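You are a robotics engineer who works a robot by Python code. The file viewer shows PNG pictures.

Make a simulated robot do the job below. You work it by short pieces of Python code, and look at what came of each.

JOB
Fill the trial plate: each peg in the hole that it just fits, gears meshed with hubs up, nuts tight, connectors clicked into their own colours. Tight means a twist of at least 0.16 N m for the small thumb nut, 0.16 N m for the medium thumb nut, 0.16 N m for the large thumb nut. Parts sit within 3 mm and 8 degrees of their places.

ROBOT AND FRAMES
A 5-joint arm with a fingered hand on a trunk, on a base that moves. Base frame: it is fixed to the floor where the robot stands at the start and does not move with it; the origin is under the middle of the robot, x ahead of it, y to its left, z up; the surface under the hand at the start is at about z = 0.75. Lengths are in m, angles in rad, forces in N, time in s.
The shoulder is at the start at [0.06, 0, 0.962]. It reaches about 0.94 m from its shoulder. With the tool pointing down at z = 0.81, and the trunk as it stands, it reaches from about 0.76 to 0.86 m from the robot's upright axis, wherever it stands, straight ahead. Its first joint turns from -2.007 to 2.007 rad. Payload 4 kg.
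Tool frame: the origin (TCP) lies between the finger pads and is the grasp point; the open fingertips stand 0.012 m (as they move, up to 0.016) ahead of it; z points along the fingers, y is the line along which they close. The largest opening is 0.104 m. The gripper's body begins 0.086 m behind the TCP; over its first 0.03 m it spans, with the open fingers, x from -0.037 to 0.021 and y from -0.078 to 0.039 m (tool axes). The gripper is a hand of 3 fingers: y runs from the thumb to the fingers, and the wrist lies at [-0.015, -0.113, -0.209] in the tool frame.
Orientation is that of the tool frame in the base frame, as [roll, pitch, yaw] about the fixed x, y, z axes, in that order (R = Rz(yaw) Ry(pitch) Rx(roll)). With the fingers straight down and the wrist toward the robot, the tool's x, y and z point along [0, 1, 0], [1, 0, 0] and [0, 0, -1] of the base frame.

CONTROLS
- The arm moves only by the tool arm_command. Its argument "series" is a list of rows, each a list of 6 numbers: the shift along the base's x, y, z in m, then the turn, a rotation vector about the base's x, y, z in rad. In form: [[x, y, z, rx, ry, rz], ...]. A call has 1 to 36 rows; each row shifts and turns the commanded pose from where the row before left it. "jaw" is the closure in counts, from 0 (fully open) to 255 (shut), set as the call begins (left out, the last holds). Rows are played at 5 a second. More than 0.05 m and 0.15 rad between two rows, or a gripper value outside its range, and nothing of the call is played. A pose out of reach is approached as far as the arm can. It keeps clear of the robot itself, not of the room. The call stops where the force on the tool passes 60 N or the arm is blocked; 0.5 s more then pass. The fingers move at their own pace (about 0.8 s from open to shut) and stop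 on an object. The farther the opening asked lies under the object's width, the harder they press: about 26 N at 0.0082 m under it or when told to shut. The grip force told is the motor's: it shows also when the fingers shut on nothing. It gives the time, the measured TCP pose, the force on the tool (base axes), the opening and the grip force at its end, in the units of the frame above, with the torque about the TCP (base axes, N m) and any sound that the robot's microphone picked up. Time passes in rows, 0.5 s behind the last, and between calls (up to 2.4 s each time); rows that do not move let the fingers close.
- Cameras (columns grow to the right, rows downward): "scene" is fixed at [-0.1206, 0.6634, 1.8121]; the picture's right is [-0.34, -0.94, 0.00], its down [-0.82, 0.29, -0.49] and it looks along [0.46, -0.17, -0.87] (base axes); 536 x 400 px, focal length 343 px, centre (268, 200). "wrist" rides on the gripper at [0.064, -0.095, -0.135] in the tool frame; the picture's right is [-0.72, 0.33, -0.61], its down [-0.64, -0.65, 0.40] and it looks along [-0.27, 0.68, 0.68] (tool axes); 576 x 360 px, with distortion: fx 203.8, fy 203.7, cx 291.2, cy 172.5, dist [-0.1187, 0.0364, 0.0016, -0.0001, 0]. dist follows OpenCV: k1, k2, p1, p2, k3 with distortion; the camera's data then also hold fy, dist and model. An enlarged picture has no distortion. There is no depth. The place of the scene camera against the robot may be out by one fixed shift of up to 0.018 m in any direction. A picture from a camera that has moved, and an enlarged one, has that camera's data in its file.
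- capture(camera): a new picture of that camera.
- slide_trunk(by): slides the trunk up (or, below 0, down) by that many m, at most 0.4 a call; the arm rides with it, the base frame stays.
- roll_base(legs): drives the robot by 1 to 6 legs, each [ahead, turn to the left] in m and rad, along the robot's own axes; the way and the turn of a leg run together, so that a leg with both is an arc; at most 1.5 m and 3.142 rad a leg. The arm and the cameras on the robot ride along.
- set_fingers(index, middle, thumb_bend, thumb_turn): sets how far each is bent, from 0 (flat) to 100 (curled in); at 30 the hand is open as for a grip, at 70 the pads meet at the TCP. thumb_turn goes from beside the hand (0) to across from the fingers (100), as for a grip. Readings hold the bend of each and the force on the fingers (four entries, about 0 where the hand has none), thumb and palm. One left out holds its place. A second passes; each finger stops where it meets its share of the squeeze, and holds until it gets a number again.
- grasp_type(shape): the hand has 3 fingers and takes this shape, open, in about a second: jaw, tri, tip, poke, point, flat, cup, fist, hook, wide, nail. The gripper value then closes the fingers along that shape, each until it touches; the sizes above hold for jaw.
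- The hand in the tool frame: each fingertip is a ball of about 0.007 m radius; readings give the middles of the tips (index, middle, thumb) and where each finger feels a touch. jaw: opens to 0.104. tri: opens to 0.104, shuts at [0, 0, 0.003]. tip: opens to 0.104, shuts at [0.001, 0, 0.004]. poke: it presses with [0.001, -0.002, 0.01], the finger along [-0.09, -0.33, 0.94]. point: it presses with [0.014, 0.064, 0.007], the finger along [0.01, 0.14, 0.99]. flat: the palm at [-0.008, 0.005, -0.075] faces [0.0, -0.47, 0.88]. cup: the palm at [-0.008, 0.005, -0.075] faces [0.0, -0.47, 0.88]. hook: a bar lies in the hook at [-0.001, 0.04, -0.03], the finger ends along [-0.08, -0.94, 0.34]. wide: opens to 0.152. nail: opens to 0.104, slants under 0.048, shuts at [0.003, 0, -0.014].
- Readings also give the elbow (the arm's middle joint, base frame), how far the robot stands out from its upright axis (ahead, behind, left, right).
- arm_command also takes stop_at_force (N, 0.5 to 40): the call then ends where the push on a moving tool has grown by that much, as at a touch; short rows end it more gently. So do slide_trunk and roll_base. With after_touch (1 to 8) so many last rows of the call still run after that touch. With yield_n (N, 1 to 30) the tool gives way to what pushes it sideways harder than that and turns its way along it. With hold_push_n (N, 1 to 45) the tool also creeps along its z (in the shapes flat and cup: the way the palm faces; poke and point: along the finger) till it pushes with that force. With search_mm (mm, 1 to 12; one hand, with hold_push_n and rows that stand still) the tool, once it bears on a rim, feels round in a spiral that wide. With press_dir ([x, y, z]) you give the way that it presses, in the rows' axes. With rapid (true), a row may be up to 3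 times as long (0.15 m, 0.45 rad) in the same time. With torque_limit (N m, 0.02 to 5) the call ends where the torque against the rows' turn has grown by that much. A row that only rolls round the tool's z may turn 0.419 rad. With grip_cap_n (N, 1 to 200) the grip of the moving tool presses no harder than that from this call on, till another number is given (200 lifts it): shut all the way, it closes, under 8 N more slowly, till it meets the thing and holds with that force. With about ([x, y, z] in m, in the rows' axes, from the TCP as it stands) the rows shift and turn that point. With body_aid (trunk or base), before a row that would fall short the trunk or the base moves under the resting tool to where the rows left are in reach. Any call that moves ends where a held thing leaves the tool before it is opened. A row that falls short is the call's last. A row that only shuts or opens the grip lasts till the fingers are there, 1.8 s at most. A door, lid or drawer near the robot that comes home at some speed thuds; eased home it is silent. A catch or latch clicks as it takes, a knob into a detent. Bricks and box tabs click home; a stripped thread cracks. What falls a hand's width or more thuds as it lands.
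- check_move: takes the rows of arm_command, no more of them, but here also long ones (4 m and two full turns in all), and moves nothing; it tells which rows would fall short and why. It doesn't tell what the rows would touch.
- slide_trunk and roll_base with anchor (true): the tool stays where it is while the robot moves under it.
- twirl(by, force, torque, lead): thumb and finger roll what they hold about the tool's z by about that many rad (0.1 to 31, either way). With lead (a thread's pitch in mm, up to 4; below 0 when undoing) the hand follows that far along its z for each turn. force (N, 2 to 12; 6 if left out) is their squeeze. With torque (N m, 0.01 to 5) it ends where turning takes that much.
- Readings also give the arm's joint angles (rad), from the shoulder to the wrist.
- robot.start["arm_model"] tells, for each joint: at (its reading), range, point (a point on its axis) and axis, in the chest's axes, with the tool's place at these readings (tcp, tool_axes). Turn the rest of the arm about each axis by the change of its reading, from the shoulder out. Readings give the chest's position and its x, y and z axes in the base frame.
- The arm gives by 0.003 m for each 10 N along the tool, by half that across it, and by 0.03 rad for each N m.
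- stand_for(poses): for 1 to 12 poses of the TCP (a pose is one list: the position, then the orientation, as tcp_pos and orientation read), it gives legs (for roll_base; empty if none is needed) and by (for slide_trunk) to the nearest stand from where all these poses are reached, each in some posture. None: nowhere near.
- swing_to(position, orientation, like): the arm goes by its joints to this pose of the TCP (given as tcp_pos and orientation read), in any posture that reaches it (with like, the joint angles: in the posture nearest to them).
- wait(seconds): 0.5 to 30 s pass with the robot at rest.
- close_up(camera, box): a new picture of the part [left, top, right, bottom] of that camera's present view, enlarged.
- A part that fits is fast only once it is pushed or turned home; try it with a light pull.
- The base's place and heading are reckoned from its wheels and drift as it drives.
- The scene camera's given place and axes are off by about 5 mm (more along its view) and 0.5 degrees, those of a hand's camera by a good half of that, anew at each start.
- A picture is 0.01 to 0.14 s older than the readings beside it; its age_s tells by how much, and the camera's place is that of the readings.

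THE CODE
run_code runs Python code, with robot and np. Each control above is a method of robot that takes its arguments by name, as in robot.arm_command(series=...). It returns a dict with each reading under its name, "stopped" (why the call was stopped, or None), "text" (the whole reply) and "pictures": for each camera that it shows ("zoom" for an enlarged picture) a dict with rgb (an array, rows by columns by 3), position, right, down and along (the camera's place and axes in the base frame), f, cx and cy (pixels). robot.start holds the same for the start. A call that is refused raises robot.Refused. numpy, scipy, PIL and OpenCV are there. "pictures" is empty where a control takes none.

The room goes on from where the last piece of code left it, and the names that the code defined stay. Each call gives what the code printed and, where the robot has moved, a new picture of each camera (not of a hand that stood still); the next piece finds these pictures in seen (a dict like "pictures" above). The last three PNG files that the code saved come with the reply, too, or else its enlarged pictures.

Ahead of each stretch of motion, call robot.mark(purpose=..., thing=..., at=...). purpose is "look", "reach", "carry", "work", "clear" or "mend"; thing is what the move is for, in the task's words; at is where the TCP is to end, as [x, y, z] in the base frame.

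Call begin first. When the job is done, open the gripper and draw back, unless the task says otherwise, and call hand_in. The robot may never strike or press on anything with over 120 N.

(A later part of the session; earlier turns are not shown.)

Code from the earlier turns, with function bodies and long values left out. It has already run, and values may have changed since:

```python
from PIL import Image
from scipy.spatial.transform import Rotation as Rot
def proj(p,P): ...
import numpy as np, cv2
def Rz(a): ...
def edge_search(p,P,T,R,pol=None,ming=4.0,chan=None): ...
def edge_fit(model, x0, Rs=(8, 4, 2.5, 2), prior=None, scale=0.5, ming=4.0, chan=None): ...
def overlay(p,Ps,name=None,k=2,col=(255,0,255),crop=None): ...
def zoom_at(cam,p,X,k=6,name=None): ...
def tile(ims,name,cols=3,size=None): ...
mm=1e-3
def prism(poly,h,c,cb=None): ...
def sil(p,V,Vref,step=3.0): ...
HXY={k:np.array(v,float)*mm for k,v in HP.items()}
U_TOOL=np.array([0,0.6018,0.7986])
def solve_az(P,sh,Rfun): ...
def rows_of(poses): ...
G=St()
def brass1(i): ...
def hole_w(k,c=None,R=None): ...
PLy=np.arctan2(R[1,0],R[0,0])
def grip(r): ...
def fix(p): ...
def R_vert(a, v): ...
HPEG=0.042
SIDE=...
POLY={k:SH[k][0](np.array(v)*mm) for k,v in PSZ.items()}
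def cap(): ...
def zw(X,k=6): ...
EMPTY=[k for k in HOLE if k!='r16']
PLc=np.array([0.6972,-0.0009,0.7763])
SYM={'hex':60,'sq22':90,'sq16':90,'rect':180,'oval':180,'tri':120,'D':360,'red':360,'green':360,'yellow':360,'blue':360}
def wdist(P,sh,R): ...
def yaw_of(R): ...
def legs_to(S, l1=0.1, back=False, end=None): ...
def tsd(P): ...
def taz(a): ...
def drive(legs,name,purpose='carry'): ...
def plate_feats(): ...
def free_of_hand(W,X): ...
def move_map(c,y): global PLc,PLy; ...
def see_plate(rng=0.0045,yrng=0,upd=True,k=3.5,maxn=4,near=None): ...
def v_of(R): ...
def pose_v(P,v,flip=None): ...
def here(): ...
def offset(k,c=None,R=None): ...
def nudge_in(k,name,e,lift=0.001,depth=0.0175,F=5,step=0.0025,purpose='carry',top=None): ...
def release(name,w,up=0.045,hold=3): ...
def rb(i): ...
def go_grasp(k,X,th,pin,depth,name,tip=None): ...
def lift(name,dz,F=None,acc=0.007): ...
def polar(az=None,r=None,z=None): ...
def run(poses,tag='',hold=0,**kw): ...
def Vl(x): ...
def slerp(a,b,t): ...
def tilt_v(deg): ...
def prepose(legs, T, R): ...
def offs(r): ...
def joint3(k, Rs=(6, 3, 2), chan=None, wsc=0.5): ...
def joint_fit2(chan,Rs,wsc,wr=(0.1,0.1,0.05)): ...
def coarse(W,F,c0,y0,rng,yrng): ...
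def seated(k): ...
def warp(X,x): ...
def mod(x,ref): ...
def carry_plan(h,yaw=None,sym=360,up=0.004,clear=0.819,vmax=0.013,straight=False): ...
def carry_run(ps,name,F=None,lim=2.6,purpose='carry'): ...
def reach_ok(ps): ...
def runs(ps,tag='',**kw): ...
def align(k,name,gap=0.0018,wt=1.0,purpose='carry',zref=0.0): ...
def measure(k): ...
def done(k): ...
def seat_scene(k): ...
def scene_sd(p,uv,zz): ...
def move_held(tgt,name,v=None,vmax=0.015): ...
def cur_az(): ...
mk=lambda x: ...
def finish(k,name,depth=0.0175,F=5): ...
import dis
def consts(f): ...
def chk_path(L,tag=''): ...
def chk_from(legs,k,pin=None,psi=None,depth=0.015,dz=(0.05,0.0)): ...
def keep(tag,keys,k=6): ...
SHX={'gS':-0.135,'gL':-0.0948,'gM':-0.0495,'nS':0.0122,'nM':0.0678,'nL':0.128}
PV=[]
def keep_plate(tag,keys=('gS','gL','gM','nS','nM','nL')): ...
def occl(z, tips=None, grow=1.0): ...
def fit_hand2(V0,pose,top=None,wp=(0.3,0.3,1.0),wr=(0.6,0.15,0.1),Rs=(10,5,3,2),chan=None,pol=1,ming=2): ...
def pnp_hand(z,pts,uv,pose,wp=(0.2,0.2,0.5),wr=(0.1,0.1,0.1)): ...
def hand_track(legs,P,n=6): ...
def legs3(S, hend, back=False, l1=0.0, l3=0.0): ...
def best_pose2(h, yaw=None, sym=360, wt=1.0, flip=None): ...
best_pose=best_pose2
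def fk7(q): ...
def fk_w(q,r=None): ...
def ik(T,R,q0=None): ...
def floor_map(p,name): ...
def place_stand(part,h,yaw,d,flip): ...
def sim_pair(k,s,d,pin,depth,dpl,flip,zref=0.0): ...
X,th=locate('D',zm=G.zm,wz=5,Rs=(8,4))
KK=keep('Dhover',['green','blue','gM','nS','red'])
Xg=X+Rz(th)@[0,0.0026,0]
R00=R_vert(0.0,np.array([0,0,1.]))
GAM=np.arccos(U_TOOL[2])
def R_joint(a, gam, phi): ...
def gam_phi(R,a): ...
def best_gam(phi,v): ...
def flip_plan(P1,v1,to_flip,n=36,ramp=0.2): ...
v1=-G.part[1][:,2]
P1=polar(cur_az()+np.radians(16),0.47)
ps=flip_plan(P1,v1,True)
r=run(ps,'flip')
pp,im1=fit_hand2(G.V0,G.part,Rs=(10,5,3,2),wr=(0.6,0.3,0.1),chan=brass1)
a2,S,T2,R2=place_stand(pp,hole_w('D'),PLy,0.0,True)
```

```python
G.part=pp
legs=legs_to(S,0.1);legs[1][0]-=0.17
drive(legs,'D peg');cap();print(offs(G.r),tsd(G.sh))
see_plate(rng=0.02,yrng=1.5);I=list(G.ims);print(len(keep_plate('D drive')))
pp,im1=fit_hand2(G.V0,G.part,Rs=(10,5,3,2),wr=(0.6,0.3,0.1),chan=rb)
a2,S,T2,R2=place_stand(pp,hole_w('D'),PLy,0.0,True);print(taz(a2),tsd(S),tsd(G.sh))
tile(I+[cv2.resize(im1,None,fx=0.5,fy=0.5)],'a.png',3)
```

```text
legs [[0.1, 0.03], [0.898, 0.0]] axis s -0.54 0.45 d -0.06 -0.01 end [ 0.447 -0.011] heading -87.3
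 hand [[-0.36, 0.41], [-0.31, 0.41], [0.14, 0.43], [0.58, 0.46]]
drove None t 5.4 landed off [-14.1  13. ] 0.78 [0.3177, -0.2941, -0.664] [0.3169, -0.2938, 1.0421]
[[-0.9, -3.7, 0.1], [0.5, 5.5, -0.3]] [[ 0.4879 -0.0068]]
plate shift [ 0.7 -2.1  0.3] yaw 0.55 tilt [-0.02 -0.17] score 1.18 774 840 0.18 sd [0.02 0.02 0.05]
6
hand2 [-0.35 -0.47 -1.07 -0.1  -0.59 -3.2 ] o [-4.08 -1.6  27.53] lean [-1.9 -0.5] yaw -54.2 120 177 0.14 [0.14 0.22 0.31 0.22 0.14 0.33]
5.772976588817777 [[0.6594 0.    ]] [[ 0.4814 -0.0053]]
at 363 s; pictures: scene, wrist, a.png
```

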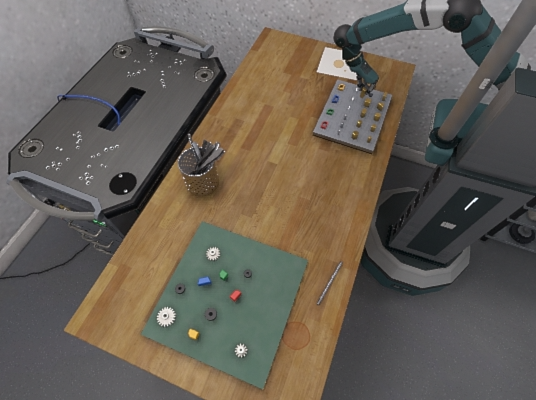

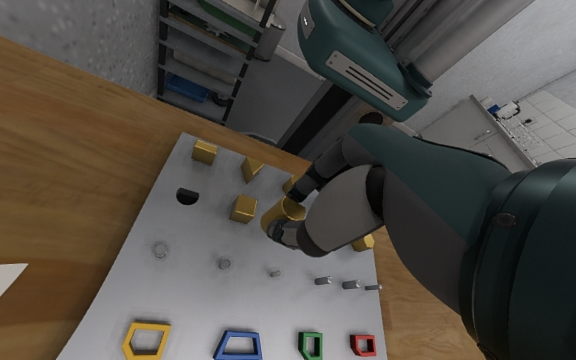

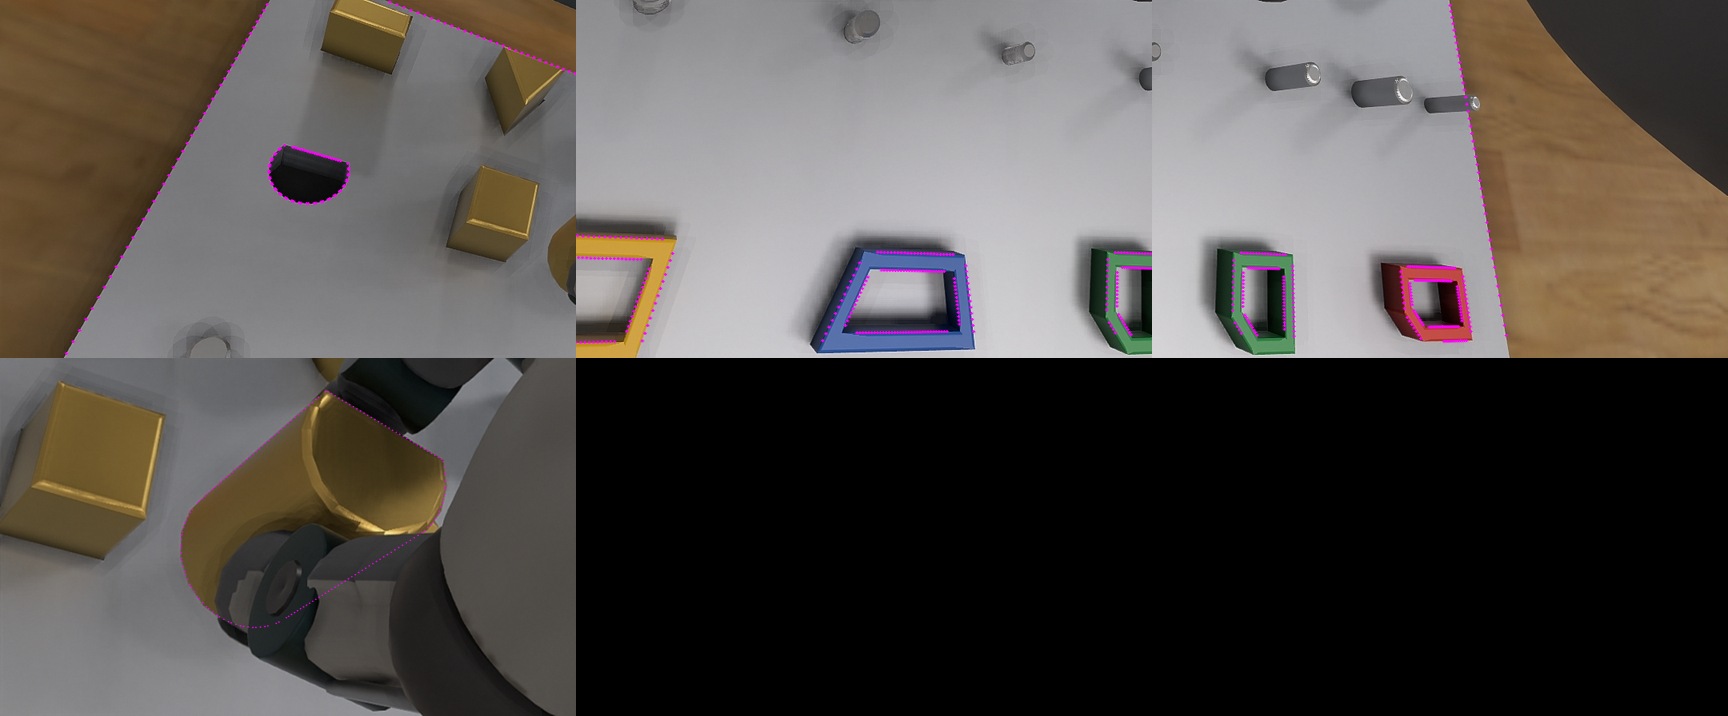

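```python
G.part=pp
x,ims=joint_fit2(rb,(6,3,2),0.5)
a2,S,T2,R2=place_stand(G.part,hole_w('D'),PLy,0.005,True);print(taz(a2),tsd(S))
dist=(tsd(S)[0,0]-tsd(G.sh)[0,0]+0.005)
drive([[float(dist),0.0]],'D peg');cap();print(offs(G.r),tsd(G.sh))
G.ims2=[];ps=carry_plan(hole_w('D'),PLy,360,up=0.008,vmax=0.012);carry_run(ps,'D peg')
see_plate(rng=0.008,yrng=0.7);I=list(G.ims)
x,ims=joint_fit2(rb,(8,4,2),0.5);x,ims=joint_fit2(rb,(3,2,2),0.5);e=offset('D')
print(np.degrees(G.r['joint angles']).round(1),len(keep_plate('D hole')))
tile(I+ims,'a.png',3)
```

```text
joint [-1.05 -0.09 -1.62  0.2  -0.09  0.16  0.91] 202 319 0.24 sd [0.1  0.04 0.15 0.21 0.16 0.33 0.25]
5.479854029154794 [[0.6575 0.005 ]]
legs [[0.181, 0.0]] axis s 0.44 0.6 d -0.01 0.0 end [0.602 0.001] heading -87.1
 hand [[0.65, 0.46], [0.74, 0.47]]
drove None t 1.8 landed off [ 1.9 -0.7] -0.11 [0.4598, -0.4069, -0.661] [0.4619, -0.4054, 1.0429]
[[-0.8, -3.1, 0.5], [0.8, 5.0, -1.1]] [[0.6641 0.0045]]
heading error 0.9 -> 0.4, tilt 0.4
16 rows
[[-1.2, -4.0, 0.7], [0.3, 5.7, -0.7]] 11.4
plate shift [1.8 0.5 0.5] yaw -0.01 tilt [-0.01  0.02] score 1.15 97 100 0.07 sd [1.06 1.09 0.83]
joint [-0.05  0.07 -0.12  0.07  0.07 -0.03  1.06] 224 313 0.22 sd [0.08 0.04 0.13 0.18 0.15 0.32 0.24]
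joint [-0.05 -0.01 -0.07  0.1  -0.06  0.09  1.04] 219 312 0.23 sd [0.09 0.04 0.14 0.19 0.15 0.32 0.23]
bottom-hole [-3.61  1.    7.37] in plate axes [-3.39 -1.6   7.36] heading 0.4 lean [-0.3 -0.6]
[ -93.8   47.4    0.    88.4    0.    82.7 -166.4] 3
at 369 s; pictures: scene, wrist, a.png
```

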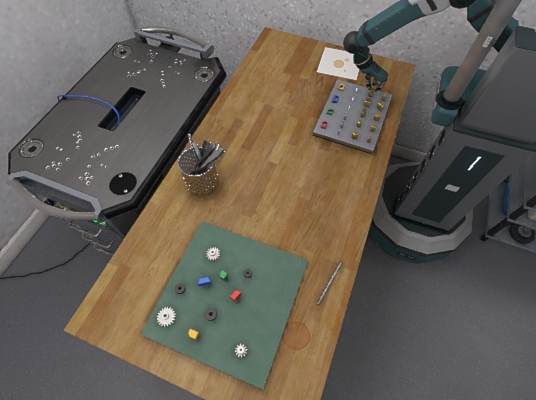

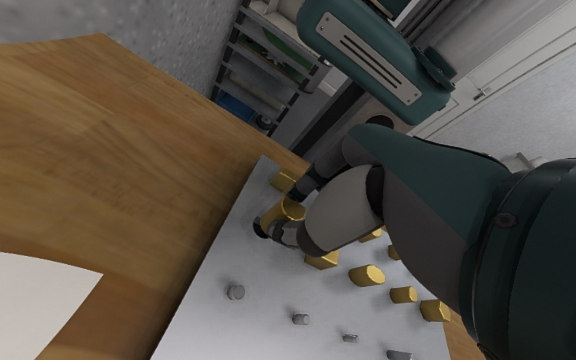

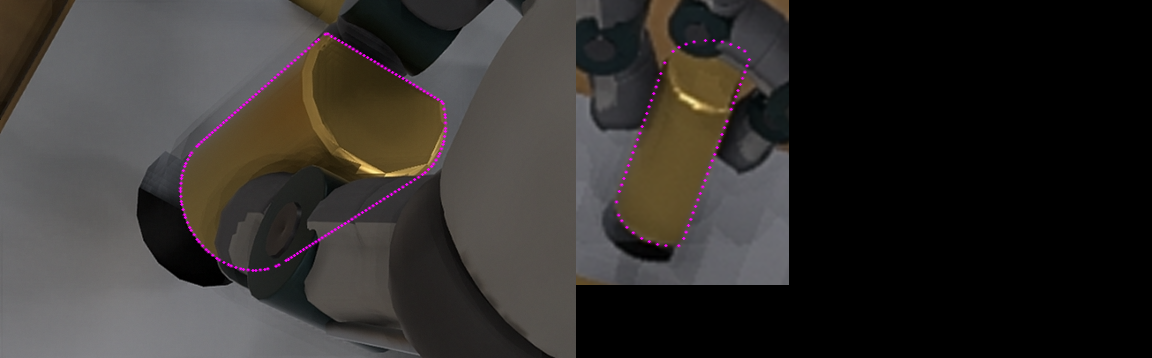

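```python
def crop(z,X,half=70,k=2):
    u=proj(z,X)[0];x0=int(np.clip(u[0]-half,0,z['rgb'].shape[1]-2*half));y0=int(np.clip(u[1]-half,0,z['rgb'].shape[0]-2*half))
    return cv2.resize(z['rgb'][y0:y0+2*half,x0:x0+2*half],None,fx=k,fy=k,interpolation=cv2.INTER_CUBIC)
ims=[]
for q in('gS','gL','gM','nS','nM','nL'):
    L=[p for p in PV if p['k']==q];print(q,[p['tag'] for p in L])
    for p in L[:5]:
        c,R=p['pl'];im=crop(p['z'],c+R@np.array([SHX[q],0.0247,0.012])).copy();cv2.putText(im,q+' '+p['tag'],(5,15),0,0.5,(255,0,0),1);ims.append(im)
tile(ims,'a.png',6)
print(type(SIDE),len(SIDE))
```

```text
gS ['hex up', 'tri hole', 'sq16', 'D drive']
gL ['tri hole', 'sq16', 'D drive']
gM ['tri hole', 'D drive']
nS ['tri hole', 'D drive', 'D hole']
nM ['hex up', 'tri hole', 'D drive', 'D hole']
nL ['hex up', 'D drive', 'D hole']
<class 'dict'> 3
at 369 s; pictures: a.png
```

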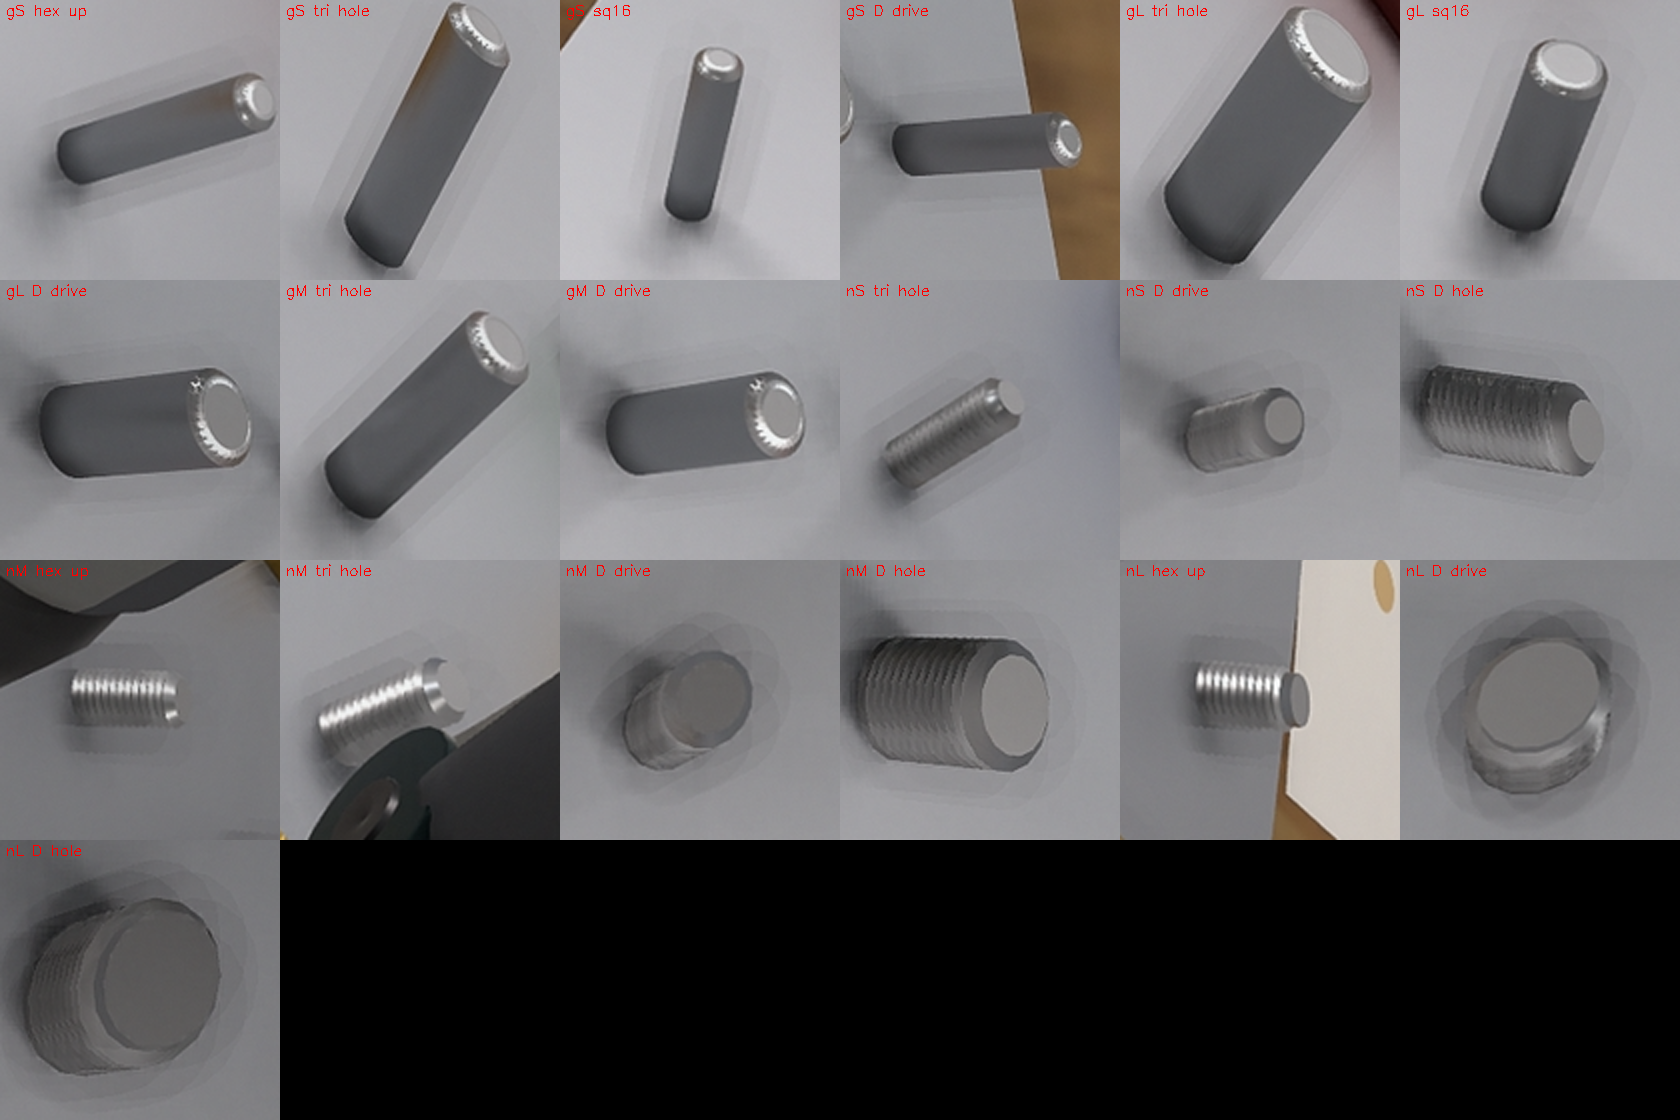

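```python
gray=lambda i:i.mean(2)
ANG=np.arange(32)*2*np.pi/32;CIRC=np.c_[np.cos(ANG),np.sin(ANG)]
def cylV(r,h,c,z0=0.0,cb=0.0):
    return np.vstack([np.c_[CIRC*(r-cb),np.full(32,z0)],np.c_[CIRC*r,np.full(32,z0+cb+1e-5)],np.c_[CIRC*r,np.full(32,h-c)],np.c_[CIRC*(r-c),np.full(32,h)]])
POST={};ims=[]
for q,r0,h0,ch in(('gS',3,30,1),('gL',5,30,1),('gM',4,30,1),('nS',2.6,16,0.9),('nM',4,16,1.1),('nL',5,16,1.1)):
    L=[p for p in PV if p['k']==q and p['tag']!='D hole']
    def Vw(x,p): c,R=p['pl'];return c+(cylV(x[2]*mm,x[3]*mm,ch*mm)+np.r_[x[:2]*mm,0])@R.T
    x0=np.array([SHX[q]/mm,24.7,r0,h0])
    mod=lambda x,ref:[(p['z'],*sil(p['z'],Vw(x,p),Vw(ref,p),1.5),1) for p in L]
    x,inf=edge_fit(mod,x0,Rs=(8,4,2.5,2),prior=lambda y:(y-x0)*0.1,ming=1.5,chan=lambda i:-gray(i))
    print(q,x.round(2),inf['inl'],inf['of'],round(inf['med'],2),inf['sd'].round(2));POST[q]=np.r_[x,ch]*mm
    for p,m in zip(L,mod(x,x)):
        o=dict(p['z']);o['rgb']=overlay(p['z'],[m[1][::2]],k=1);ims.append(crop(o,Vw(x,p).mean(0),80))
tile(ims,'a.png',6)
```

```text
gS [-134.97   25.24    2.98   28.37] 530 672 0.22 [0.01 0.02 0.01 0.09]
gL [-94.64  25.14   4.97  30.53] 433 595 0.13 [0.01 0.02 0.01 0.07]
gM [-49.37  25.12   3.98  31.85] 277 394 0.08 [0.02 0.02 0.01 0.27]
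nS [11.95 25.09  2.94 16.08] 167 205 0.12 [0.02 0.03 0.02 0.1 ]
nM [67.97 25.05  3.97 16.19] 179 318 0.18 [0.03 0.03 0.02 0.15]
nL [128.06  24.84   5.03  18.76] 135 258 0.36 [0.03 0.03 0.02 0.12]
at 369 s; pictures: a.png
```

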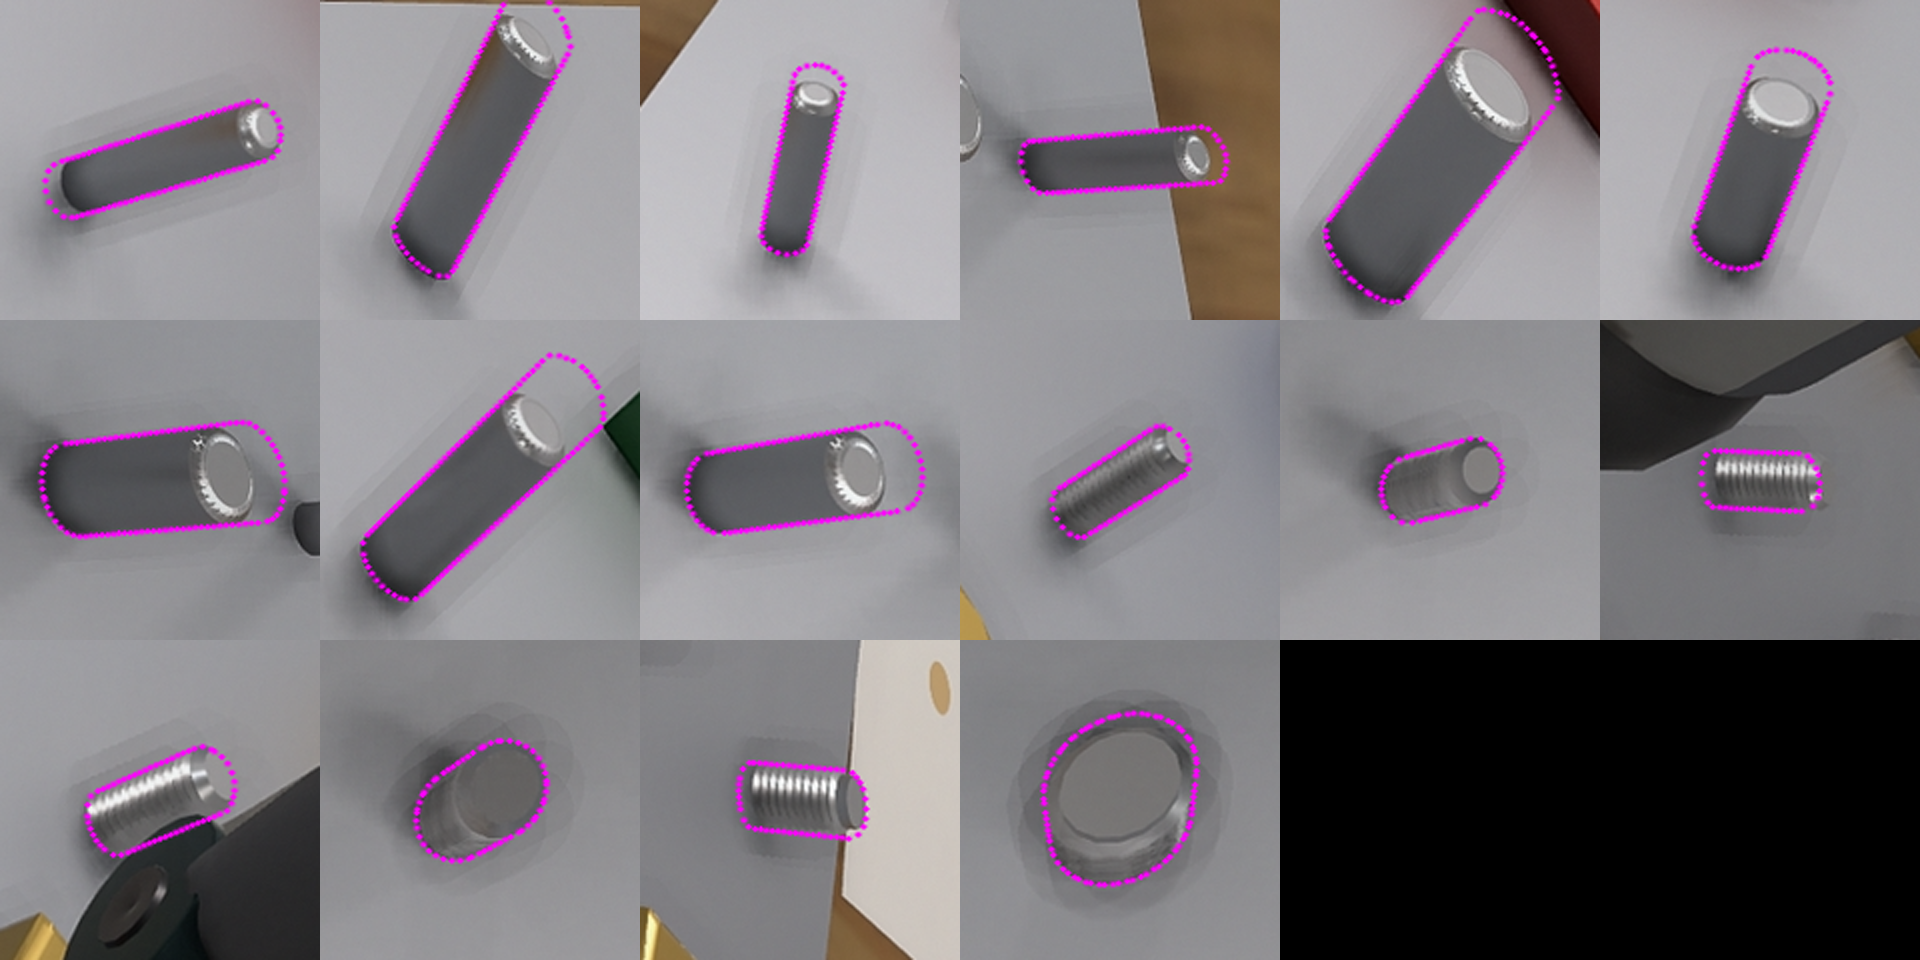

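```python
ims=[]
for q,r0,h0,ch in(('gS',3,25,1),('gL',5,25,1),('gM',4,25,1),('nS',3,16,1),('nM',4,16,1),('nL',5,16,1)):
    L=[p for p in PV if p['k']==q and p['tag'] not in('D hole','hex up')]
    def Vw(x,p): c,R=p['pl'];return c+(cylV(x[2]*mm,x[3]*mm,ch*mm)+np.r_[x[:2]*mm,0])@R.T
    x0=np.array([POST[q][0]/mm,25.1,r0,h0])
    mod=lambda x,ref:[(p['z'],*sil(p['z'],Vw(x,p),Vw(ref,p),1.5),1) for p in L]
    x,inf=edge_fit(mod,x0,Rs=(6,4,2.5,2),prior=lambda y:(y-x0)*0.3,ming=1.0,chan=lambda i:-gray(i))
    print(q,x.round(2),inf['inl'],inf['of'],round(inf['med'],2),inf['sd'].round(2));POST[q]=np.r_[x,ch]*mm
    for p,m in zip(L,mod(x,x)):
        o=dict(p['z']);o['rgb']=overlay(p['z'],[m[1][::2]],k=1);ims.append(crop(o,Vw(x,p).mean(0),80))
tile(ims,'a.png',6)
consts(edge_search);dis.dis(edge_fit)
```

```text
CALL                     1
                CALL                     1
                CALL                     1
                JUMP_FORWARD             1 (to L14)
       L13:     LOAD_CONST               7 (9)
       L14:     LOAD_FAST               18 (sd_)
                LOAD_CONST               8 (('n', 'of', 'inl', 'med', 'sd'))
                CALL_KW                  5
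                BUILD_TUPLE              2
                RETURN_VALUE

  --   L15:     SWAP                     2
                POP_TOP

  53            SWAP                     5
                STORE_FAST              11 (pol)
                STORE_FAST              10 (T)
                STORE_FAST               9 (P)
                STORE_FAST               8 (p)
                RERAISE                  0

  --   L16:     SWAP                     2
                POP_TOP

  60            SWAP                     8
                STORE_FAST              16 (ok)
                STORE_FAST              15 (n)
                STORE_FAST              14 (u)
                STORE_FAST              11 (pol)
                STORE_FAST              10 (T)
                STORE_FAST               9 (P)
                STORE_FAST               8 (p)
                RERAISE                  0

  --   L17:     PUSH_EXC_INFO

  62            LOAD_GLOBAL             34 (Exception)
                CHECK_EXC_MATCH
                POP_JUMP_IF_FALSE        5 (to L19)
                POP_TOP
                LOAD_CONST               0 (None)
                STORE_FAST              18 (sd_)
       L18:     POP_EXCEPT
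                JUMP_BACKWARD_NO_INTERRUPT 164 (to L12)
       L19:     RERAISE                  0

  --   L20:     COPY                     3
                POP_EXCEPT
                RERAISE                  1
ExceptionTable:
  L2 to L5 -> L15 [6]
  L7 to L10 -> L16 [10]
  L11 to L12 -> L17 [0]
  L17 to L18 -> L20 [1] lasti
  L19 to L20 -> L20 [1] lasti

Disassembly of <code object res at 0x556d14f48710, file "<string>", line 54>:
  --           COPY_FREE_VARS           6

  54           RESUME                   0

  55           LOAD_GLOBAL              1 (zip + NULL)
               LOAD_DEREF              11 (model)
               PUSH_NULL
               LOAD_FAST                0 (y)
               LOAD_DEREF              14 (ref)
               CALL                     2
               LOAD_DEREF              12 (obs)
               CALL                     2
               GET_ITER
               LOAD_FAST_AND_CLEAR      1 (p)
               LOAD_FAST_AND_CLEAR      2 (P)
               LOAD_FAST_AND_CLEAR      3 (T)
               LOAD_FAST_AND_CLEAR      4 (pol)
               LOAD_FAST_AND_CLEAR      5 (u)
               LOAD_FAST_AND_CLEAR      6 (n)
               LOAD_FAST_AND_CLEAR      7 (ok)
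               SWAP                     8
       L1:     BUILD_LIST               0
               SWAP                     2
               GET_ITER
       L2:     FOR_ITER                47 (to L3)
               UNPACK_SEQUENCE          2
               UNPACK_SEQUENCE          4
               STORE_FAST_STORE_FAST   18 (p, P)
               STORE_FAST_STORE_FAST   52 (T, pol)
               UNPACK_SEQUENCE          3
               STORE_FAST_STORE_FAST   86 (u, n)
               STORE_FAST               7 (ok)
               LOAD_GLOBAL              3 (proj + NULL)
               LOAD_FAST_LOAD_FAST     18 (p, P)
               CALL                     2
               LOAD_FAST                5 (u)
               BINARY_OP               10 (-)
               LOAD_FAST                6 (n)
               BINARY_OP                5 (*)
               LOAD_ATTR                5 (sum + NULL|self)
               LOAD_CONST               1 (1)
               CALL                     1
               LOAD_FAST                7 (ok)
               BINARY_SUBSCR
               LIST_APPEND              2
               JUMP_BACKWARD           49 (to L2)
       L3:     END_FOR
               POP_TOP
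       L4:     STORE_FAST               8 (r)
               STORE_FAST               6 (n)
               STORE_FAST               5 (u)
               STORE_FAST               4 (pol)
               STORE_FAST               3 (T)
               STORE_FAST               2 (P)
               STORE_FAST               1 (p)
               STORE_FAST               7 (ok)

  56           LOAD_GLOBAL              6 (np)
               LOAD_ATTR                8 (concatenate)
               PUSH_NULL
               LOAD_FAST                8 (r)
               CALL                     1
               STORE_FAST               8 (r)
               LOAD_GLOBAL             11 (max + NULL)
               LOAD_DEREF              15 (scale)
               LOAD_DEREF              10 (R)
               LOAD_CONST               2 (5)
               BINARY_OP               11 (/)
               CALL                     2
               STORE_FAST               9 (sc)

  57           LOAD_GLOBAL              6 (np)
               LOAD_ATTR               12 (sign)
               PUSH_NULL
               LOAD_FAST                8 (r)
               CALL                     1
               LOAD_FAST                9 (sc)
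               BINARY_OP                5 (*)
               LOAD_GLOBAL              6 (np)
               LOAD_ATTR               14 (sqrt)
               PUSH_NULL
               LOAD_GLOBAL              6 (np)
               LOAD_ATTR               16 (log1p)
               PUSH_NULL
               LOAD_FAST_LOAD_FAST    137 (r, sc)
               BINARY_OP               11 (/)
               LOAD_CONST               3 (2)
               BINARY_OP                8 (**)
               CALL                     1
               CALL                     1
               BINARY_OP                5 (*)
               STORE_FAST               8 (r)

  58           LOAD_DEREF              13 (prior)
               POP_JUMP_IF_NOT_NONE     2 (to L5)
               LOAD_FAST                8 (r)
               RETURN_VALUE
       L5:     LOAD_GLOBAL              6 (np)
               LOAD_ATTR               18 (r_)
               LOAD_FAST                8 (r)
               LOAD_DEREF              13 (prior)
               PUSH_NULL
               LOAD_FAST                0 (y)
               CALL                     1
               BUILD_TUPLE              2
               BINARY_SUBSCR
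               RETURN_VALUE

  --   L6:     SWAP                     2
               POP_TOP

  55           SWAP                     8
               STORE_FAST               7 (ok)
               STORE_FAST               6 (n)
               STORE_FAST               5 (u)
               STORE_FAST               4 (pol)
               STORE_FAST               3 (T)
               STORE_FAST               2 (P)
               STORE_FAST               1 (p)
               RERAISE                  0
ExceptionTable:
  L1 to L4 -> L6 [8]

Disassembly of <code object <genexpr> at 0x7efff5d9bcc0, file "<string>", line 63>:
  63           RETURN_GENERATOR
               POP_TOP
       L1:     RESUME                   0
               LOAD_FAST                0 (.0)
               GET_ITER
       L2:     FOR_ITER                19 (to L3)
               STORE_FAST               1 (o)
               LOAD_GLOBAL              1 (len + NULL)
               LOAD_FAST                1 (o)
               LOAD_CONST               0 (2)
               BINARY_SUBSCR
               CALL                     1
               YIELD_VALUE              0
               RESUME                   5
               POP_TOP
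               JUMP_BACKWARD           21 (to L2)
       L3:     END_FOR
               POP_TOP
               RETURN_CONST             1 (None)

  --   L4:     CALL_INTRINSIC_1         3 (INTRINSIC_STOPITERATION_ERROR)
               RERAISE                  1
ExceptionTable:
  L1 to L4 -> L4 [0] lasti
at 369 s; pictures: a.png
```

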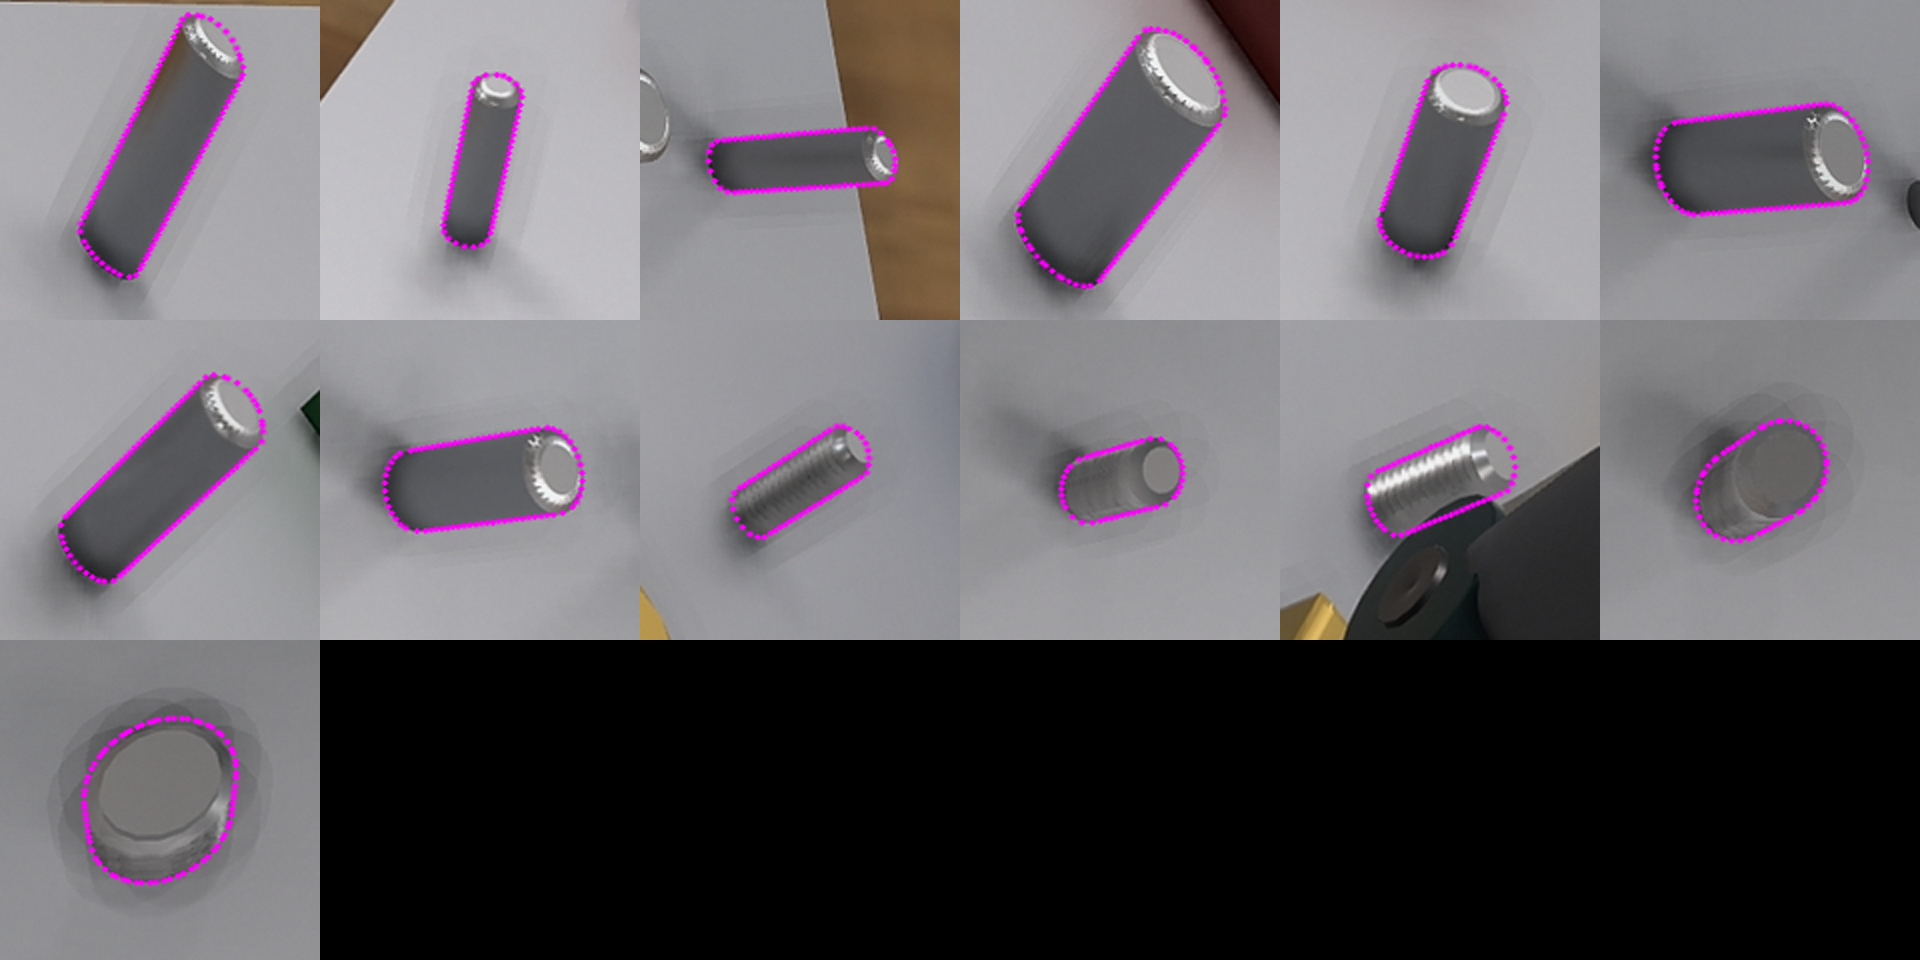

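```python
print({k:(v/mm).round(2).tolist() for k,v in POST.items()})
POST['nL'][:]=np.array([128.0,25.05,5,16,1])*mm
for q in POST: HXY[q]=POST[q][:2].copy()
POST_FREE=list(POST);PEGS=['hex','r16','oval','sq22','D','r12','sq16','r22','tri','rect']
def chimg(z,f): o=dict(z);a=f(z['rgb'].astype(np.float32));o['rgb']=np.repeat(a[...,None],3,2);return o
def plate_solids():
    L=[(k,prism(POLY[k],0.026,0.001,1e-5)+np.r_[HXY[k],0],rb) for k in PEGS if k not in EMPTY]
    L+=[(k,cylV(*POST[k][2:])+np.r_[HXY[k],0],lambda i:-gray(i)*(1.0 if k[0]=='g' else 1.5)) for k in POST_FREE]
    return L
def plate2(upd=True,k=4,maxn=7,skip=(),near=None,Rs0=(7,4,2),held=None,c0=None,y0=None):
    W=fix(G.W);c0=PLc if c0 is None else c0;R0=Rz(PLy if y0 is None else y0)
    F=plate_feats();S=[s for s in plate_solids() if s[0] not in skip];F={a:b for a,b in F.items() if a not in skip}
    def pose(x): return c0+x[:3]*mm,Rot.from_rotvec(np.radians(x[3:])).as_matrix()@R0
    if held is not None:
        hv=proj(W,G.T+(G.part[0]+held@G.part[1].T)@G.R.T);hull=cv2.convexHull(hv.astype(np.float32))
    def vis(z,P,m=4):
        ok=free_of_hand(W,P)[0];u=proj(z,P);h,w=z['rgb'].shape[:2];ok&=(u[:,0]>m)&(u[:,0]<w-m)&(u[:,1]>m)&(u[:,1]<h-m)
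        if held is not None: ok&=np.array([cv2.pointPolygonTest(hull,(float(a),float(b)),True)<-1 for a,b in proj(W,P)])
        return ok
    def items(zs,x,step):
        c,R=pose(x);out=[]
        for z in zs:
            for a,f in F.items():
                P,T=f[0],f[1];ok=vis(z,c+P@R.T)
                if ok.sum()>3: out.append((z,P[ok],T[ok],1 if a in EMPTY else None))
            for a,V,ch in S:
                Vw=c+V@R.T;u=proj(z,Vw.mean(0))[0]
                if not(-60<u[0]<636 and -60<u[1]<420) or (Vw.mean(0)-z['position'])@z['along']<0.05: continue
                P,T=sil(z,Vw,Vw,step);ok=vis(z,P)
                if ok.sum()>3: out.append((chimg(z,ch),(P[ok]-c)@R,T[ok]@R,1))
        return out
    def fit(zs,x0,Rs,step,wt):
        it=items(zs,x0,step)
        def mod(x,ref): c,R=pose(x);return [(z,c+P@R.T,T@R.T,pol) for z,P,T,pol in it]
        x,inf=edge_fit(mod,x0,Rs=Rs,prior=lambda y:y*np.r_[0.02,0.02,0.1,wt,wt,0.3],ming=2);return x,inf,mod(x,x)
    x,inf,_=fit([W],np.zeros(6),Rs0,1.5,10)
    c,R=pose(x);near=G.T if near is None else near
    cand=[c+R@f[0].mean(0) for a,f in F.items() if a!='out']+[c+R@V.mean(0) for _,V,_ in S]+[c+R@np.array([a,b,0]) for a,b in((-.16,-.12),(-.16,.12),(.16,-.12),(.16,.12),(0,.12),(0,-.12),(.16,0),(-.16,0))]
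    cand=[P for P in cand if vis(W,P[None],10)[0]];cand.sort(key=lambda P:np.linalg.norm(P-near));zs=[]
    for P in cand:
        if len(zs)>=maxn: break
        if any(np.all(np.abs(proj(z,P)[0]-[288,180])<[230,125]) for z in zs): continue
        zs.append(fix(zoom_at('wrist',G.W,P,k=k)))
    x,inf,m=fit(zs,x,(6,3,2),3,3);x,inf,m=fit(zs,x,(2.5,2),3,3);c,R=pose(x)
    print('plate2 shift',x[:3].round(2),'tilt',x[3:5].round(2),'yaw',x[5].round(2),inf['inl'],inf['of'],round(inf['med'],2),'sd',inf['sd'][:3].round(2))
    G.ims=[overlay(z,[q[1] for q in m if q[0]['cx']==z['cx'] and q[0]['cy']==z['cy'] and np.allclose(q[0]['along'],z['along'])],k=1) for z in zs]
    if upd: G.pl=(c,R);move_map(c,yaw_of(R))
    return c,R
print({a:len(b) for a,b in plate_feats().items()})
plate2(held=G.V0);I=list(G.ims)
x,ims=joint_fit2(rb,(8,4,2),0.5);x,ims=joint_fit2(rb,(3,2,2),0.5);e=offset('D')
tile(I+ims,'a.png',3)
```

```text
{'gS': [-134.91, 25.16, 2.99, 25.58, 1.0], 'gL': [-94.65, 25.13, 4.98, 25.84, 1.0], 'gM': [-49.38, 25.11, 3.98, 25.69, 1.0], 'nS': [11.95, 25.1, 2.94, 16.19, 1.0], 'nM': [67.98, 25.05, 3.97, 16.14, 1.0], 'nL': [128.08, 24.83, 5.06, 16.07, 1.0]}
{'D': 3, 'red': 3, 'green': 3, 'blue': 3, 'yellow': 3, 'out': 3}
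plate2 shift [-0.06  0.05  0.44] tilt [ 0.34 -0.36] yaw -0.07 884 1239 0.49 sd [0.03 0.02 0.05]
joint [-0.26 -0.11 -0.41 -0.04  0.   -0.08  1.29] 219 309 0.25 sd [0.1  0.04 0.14 0.19 0.16 0.33 0.23]
joint [-0.    0.01  0.   -0.03  0.01  0.05  1.31] 222 312 0.27 sd [0.1  0.04 0.15 0.19 0.15 0.32 0.23]
bottom-hole [-3.71  0.91  7.24] in plate axes [-3.4  -1.67  7.26] heading 0.4 lean [-0.2 -0.1]
at 369 s; pictures: a.png
```

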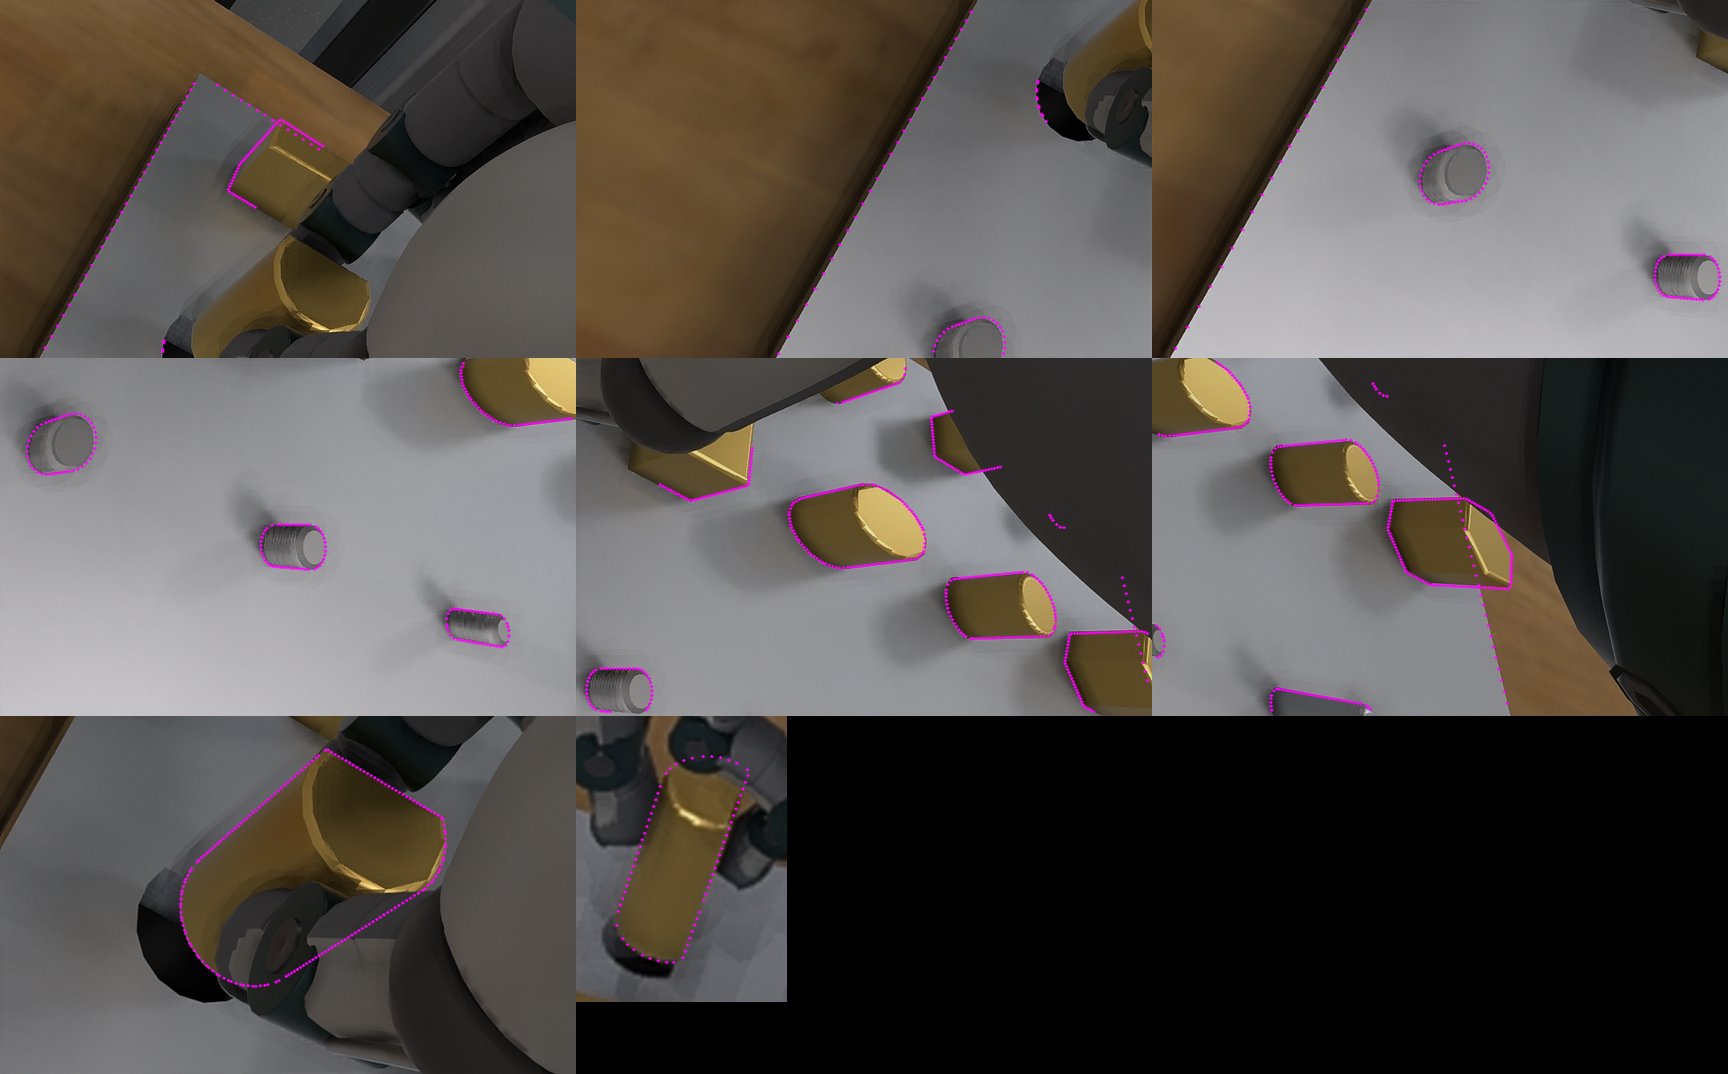

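```python
def align2(k,name,gap=0.002,wt=1.0,purpose='carry',zref=0.0,yaw='plate',sym=None,fit=True):
    c,R=G.pl;h=c+R@np.r_[HXY[k],zref]
    if isinstance(yaw,str): yaw=yaw_of(R) if k in SYM else None
    T,Rn,e0=best_pose(h+[0,0,gap],yaw,sym or SYM.get(k,360),wt)
    tgt=G.cmd[0]+(T-G.T);v=v_of(Rn);p0,v0=here()
    n=int(np.clip(np.ceil(max(np.linalg.norm(tgt-p0)/0.003,np.linalg.norm(v-v0)/0.02)),2,12));ps=[]
    for t in np.arange(1,n+1)/n:
        u=min(1,t*1.25);P=p0+(tgt-p0)*[u,u,t];ps.append((P,pose_v(P,v0+(v-v0)*u)))
    robot.mark(purpose=purpose,thing=name,at=tgt.tolist())
    r=run(ps,'align');cap()
    if fit: plate2(held=G.V0)
    return r
align2('D','D peg',gap=0.002)
x,ims=joint_fit2(rb,(6,3,2),0.5);x,ims=joint_fit2(rb,(3,2,2),0.5);e=offset('D')
tile(ims,'a.png',2)
```

```text
heading error 0.8 -> 0.4, tilt 0.4
plate2 shift [ 0.96 -1.65  0.2 ] tilt [ 0.22 -0.29] yaw 0.06 837 1180 0.45 sd [0.03 0.02 0.05]
joint [-0.02 -0.   -0.04 -0.04 -0.   -0.01  1.37] 218 311 0.22 sd [0.09 0.04 0.13 0.19 0.15 0.32 0.22]
joint [ 0.    0.   -0.01 -0.01  0.03 -0.04  1.42] 221 312 0.25 sd [0.09 0.04 0.14 0.19 0.15 0.31 0.23]
bottom-hole [0.17 0.06 2.2 ] in plate axes [0.09 0.17 2.19] heading 0.2 lean [0. 0.]
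at 370 s; pictures: scene, wrist, a.png
```

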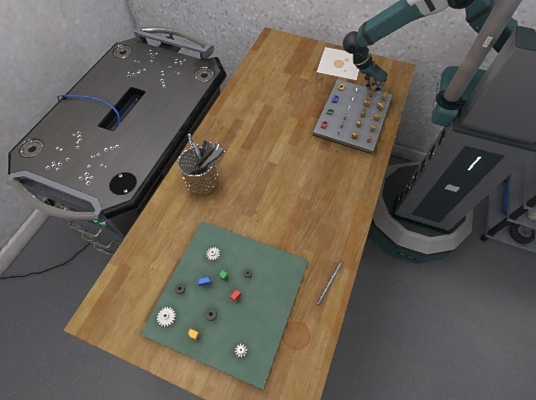

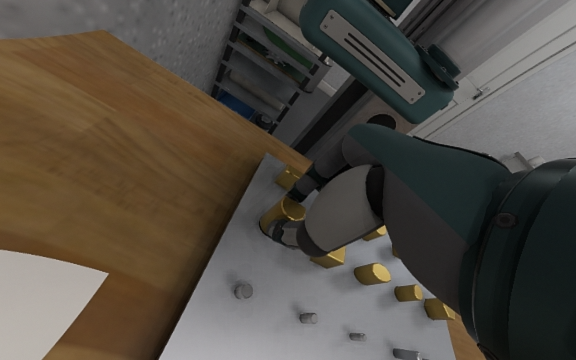

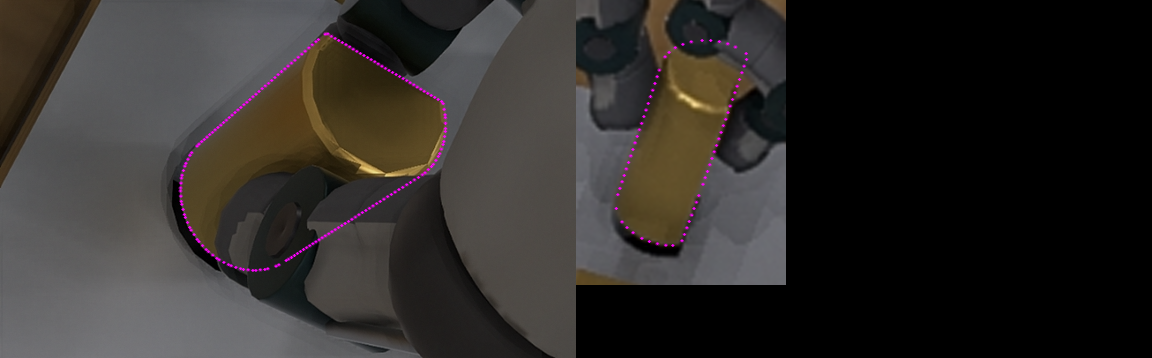

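```python
r=nudge_in('D','D peg',e,lift=0,depth=0.0165);cap()
if (G.z_mouth-G.cmd[0][2])>0.012:
    release('D peg',0.026,up=0.058,hold=2); done('D');cap()
    tile([seat_scene('D')],'a.png',2)
else: tile([zw(hole_w('D')+[0,0,0.012])['rgb']],'a.png',1)
```

```text
None depth 16.5
w 0.0113 F 11.6 tips [[1.1, 9.6, 4.0], [-7.6, -2.5, -58.4], [-0.5, -16.7, 3.7]] touch [[0.1, 6.0, 3.8], None, [0.2, -10.9, 3.2]] ff [11.9, 0.0, 0.1, 0.1, 11.2, 0.0] f [-0.4, 0.3, 1.5] tq [0.0, 0.0, 0.03]
D seat x,y,height,heading [-0.07  0.21 25.91  0.89] 79 79
at 375 s; pictures: scene, wrist, a.png
```

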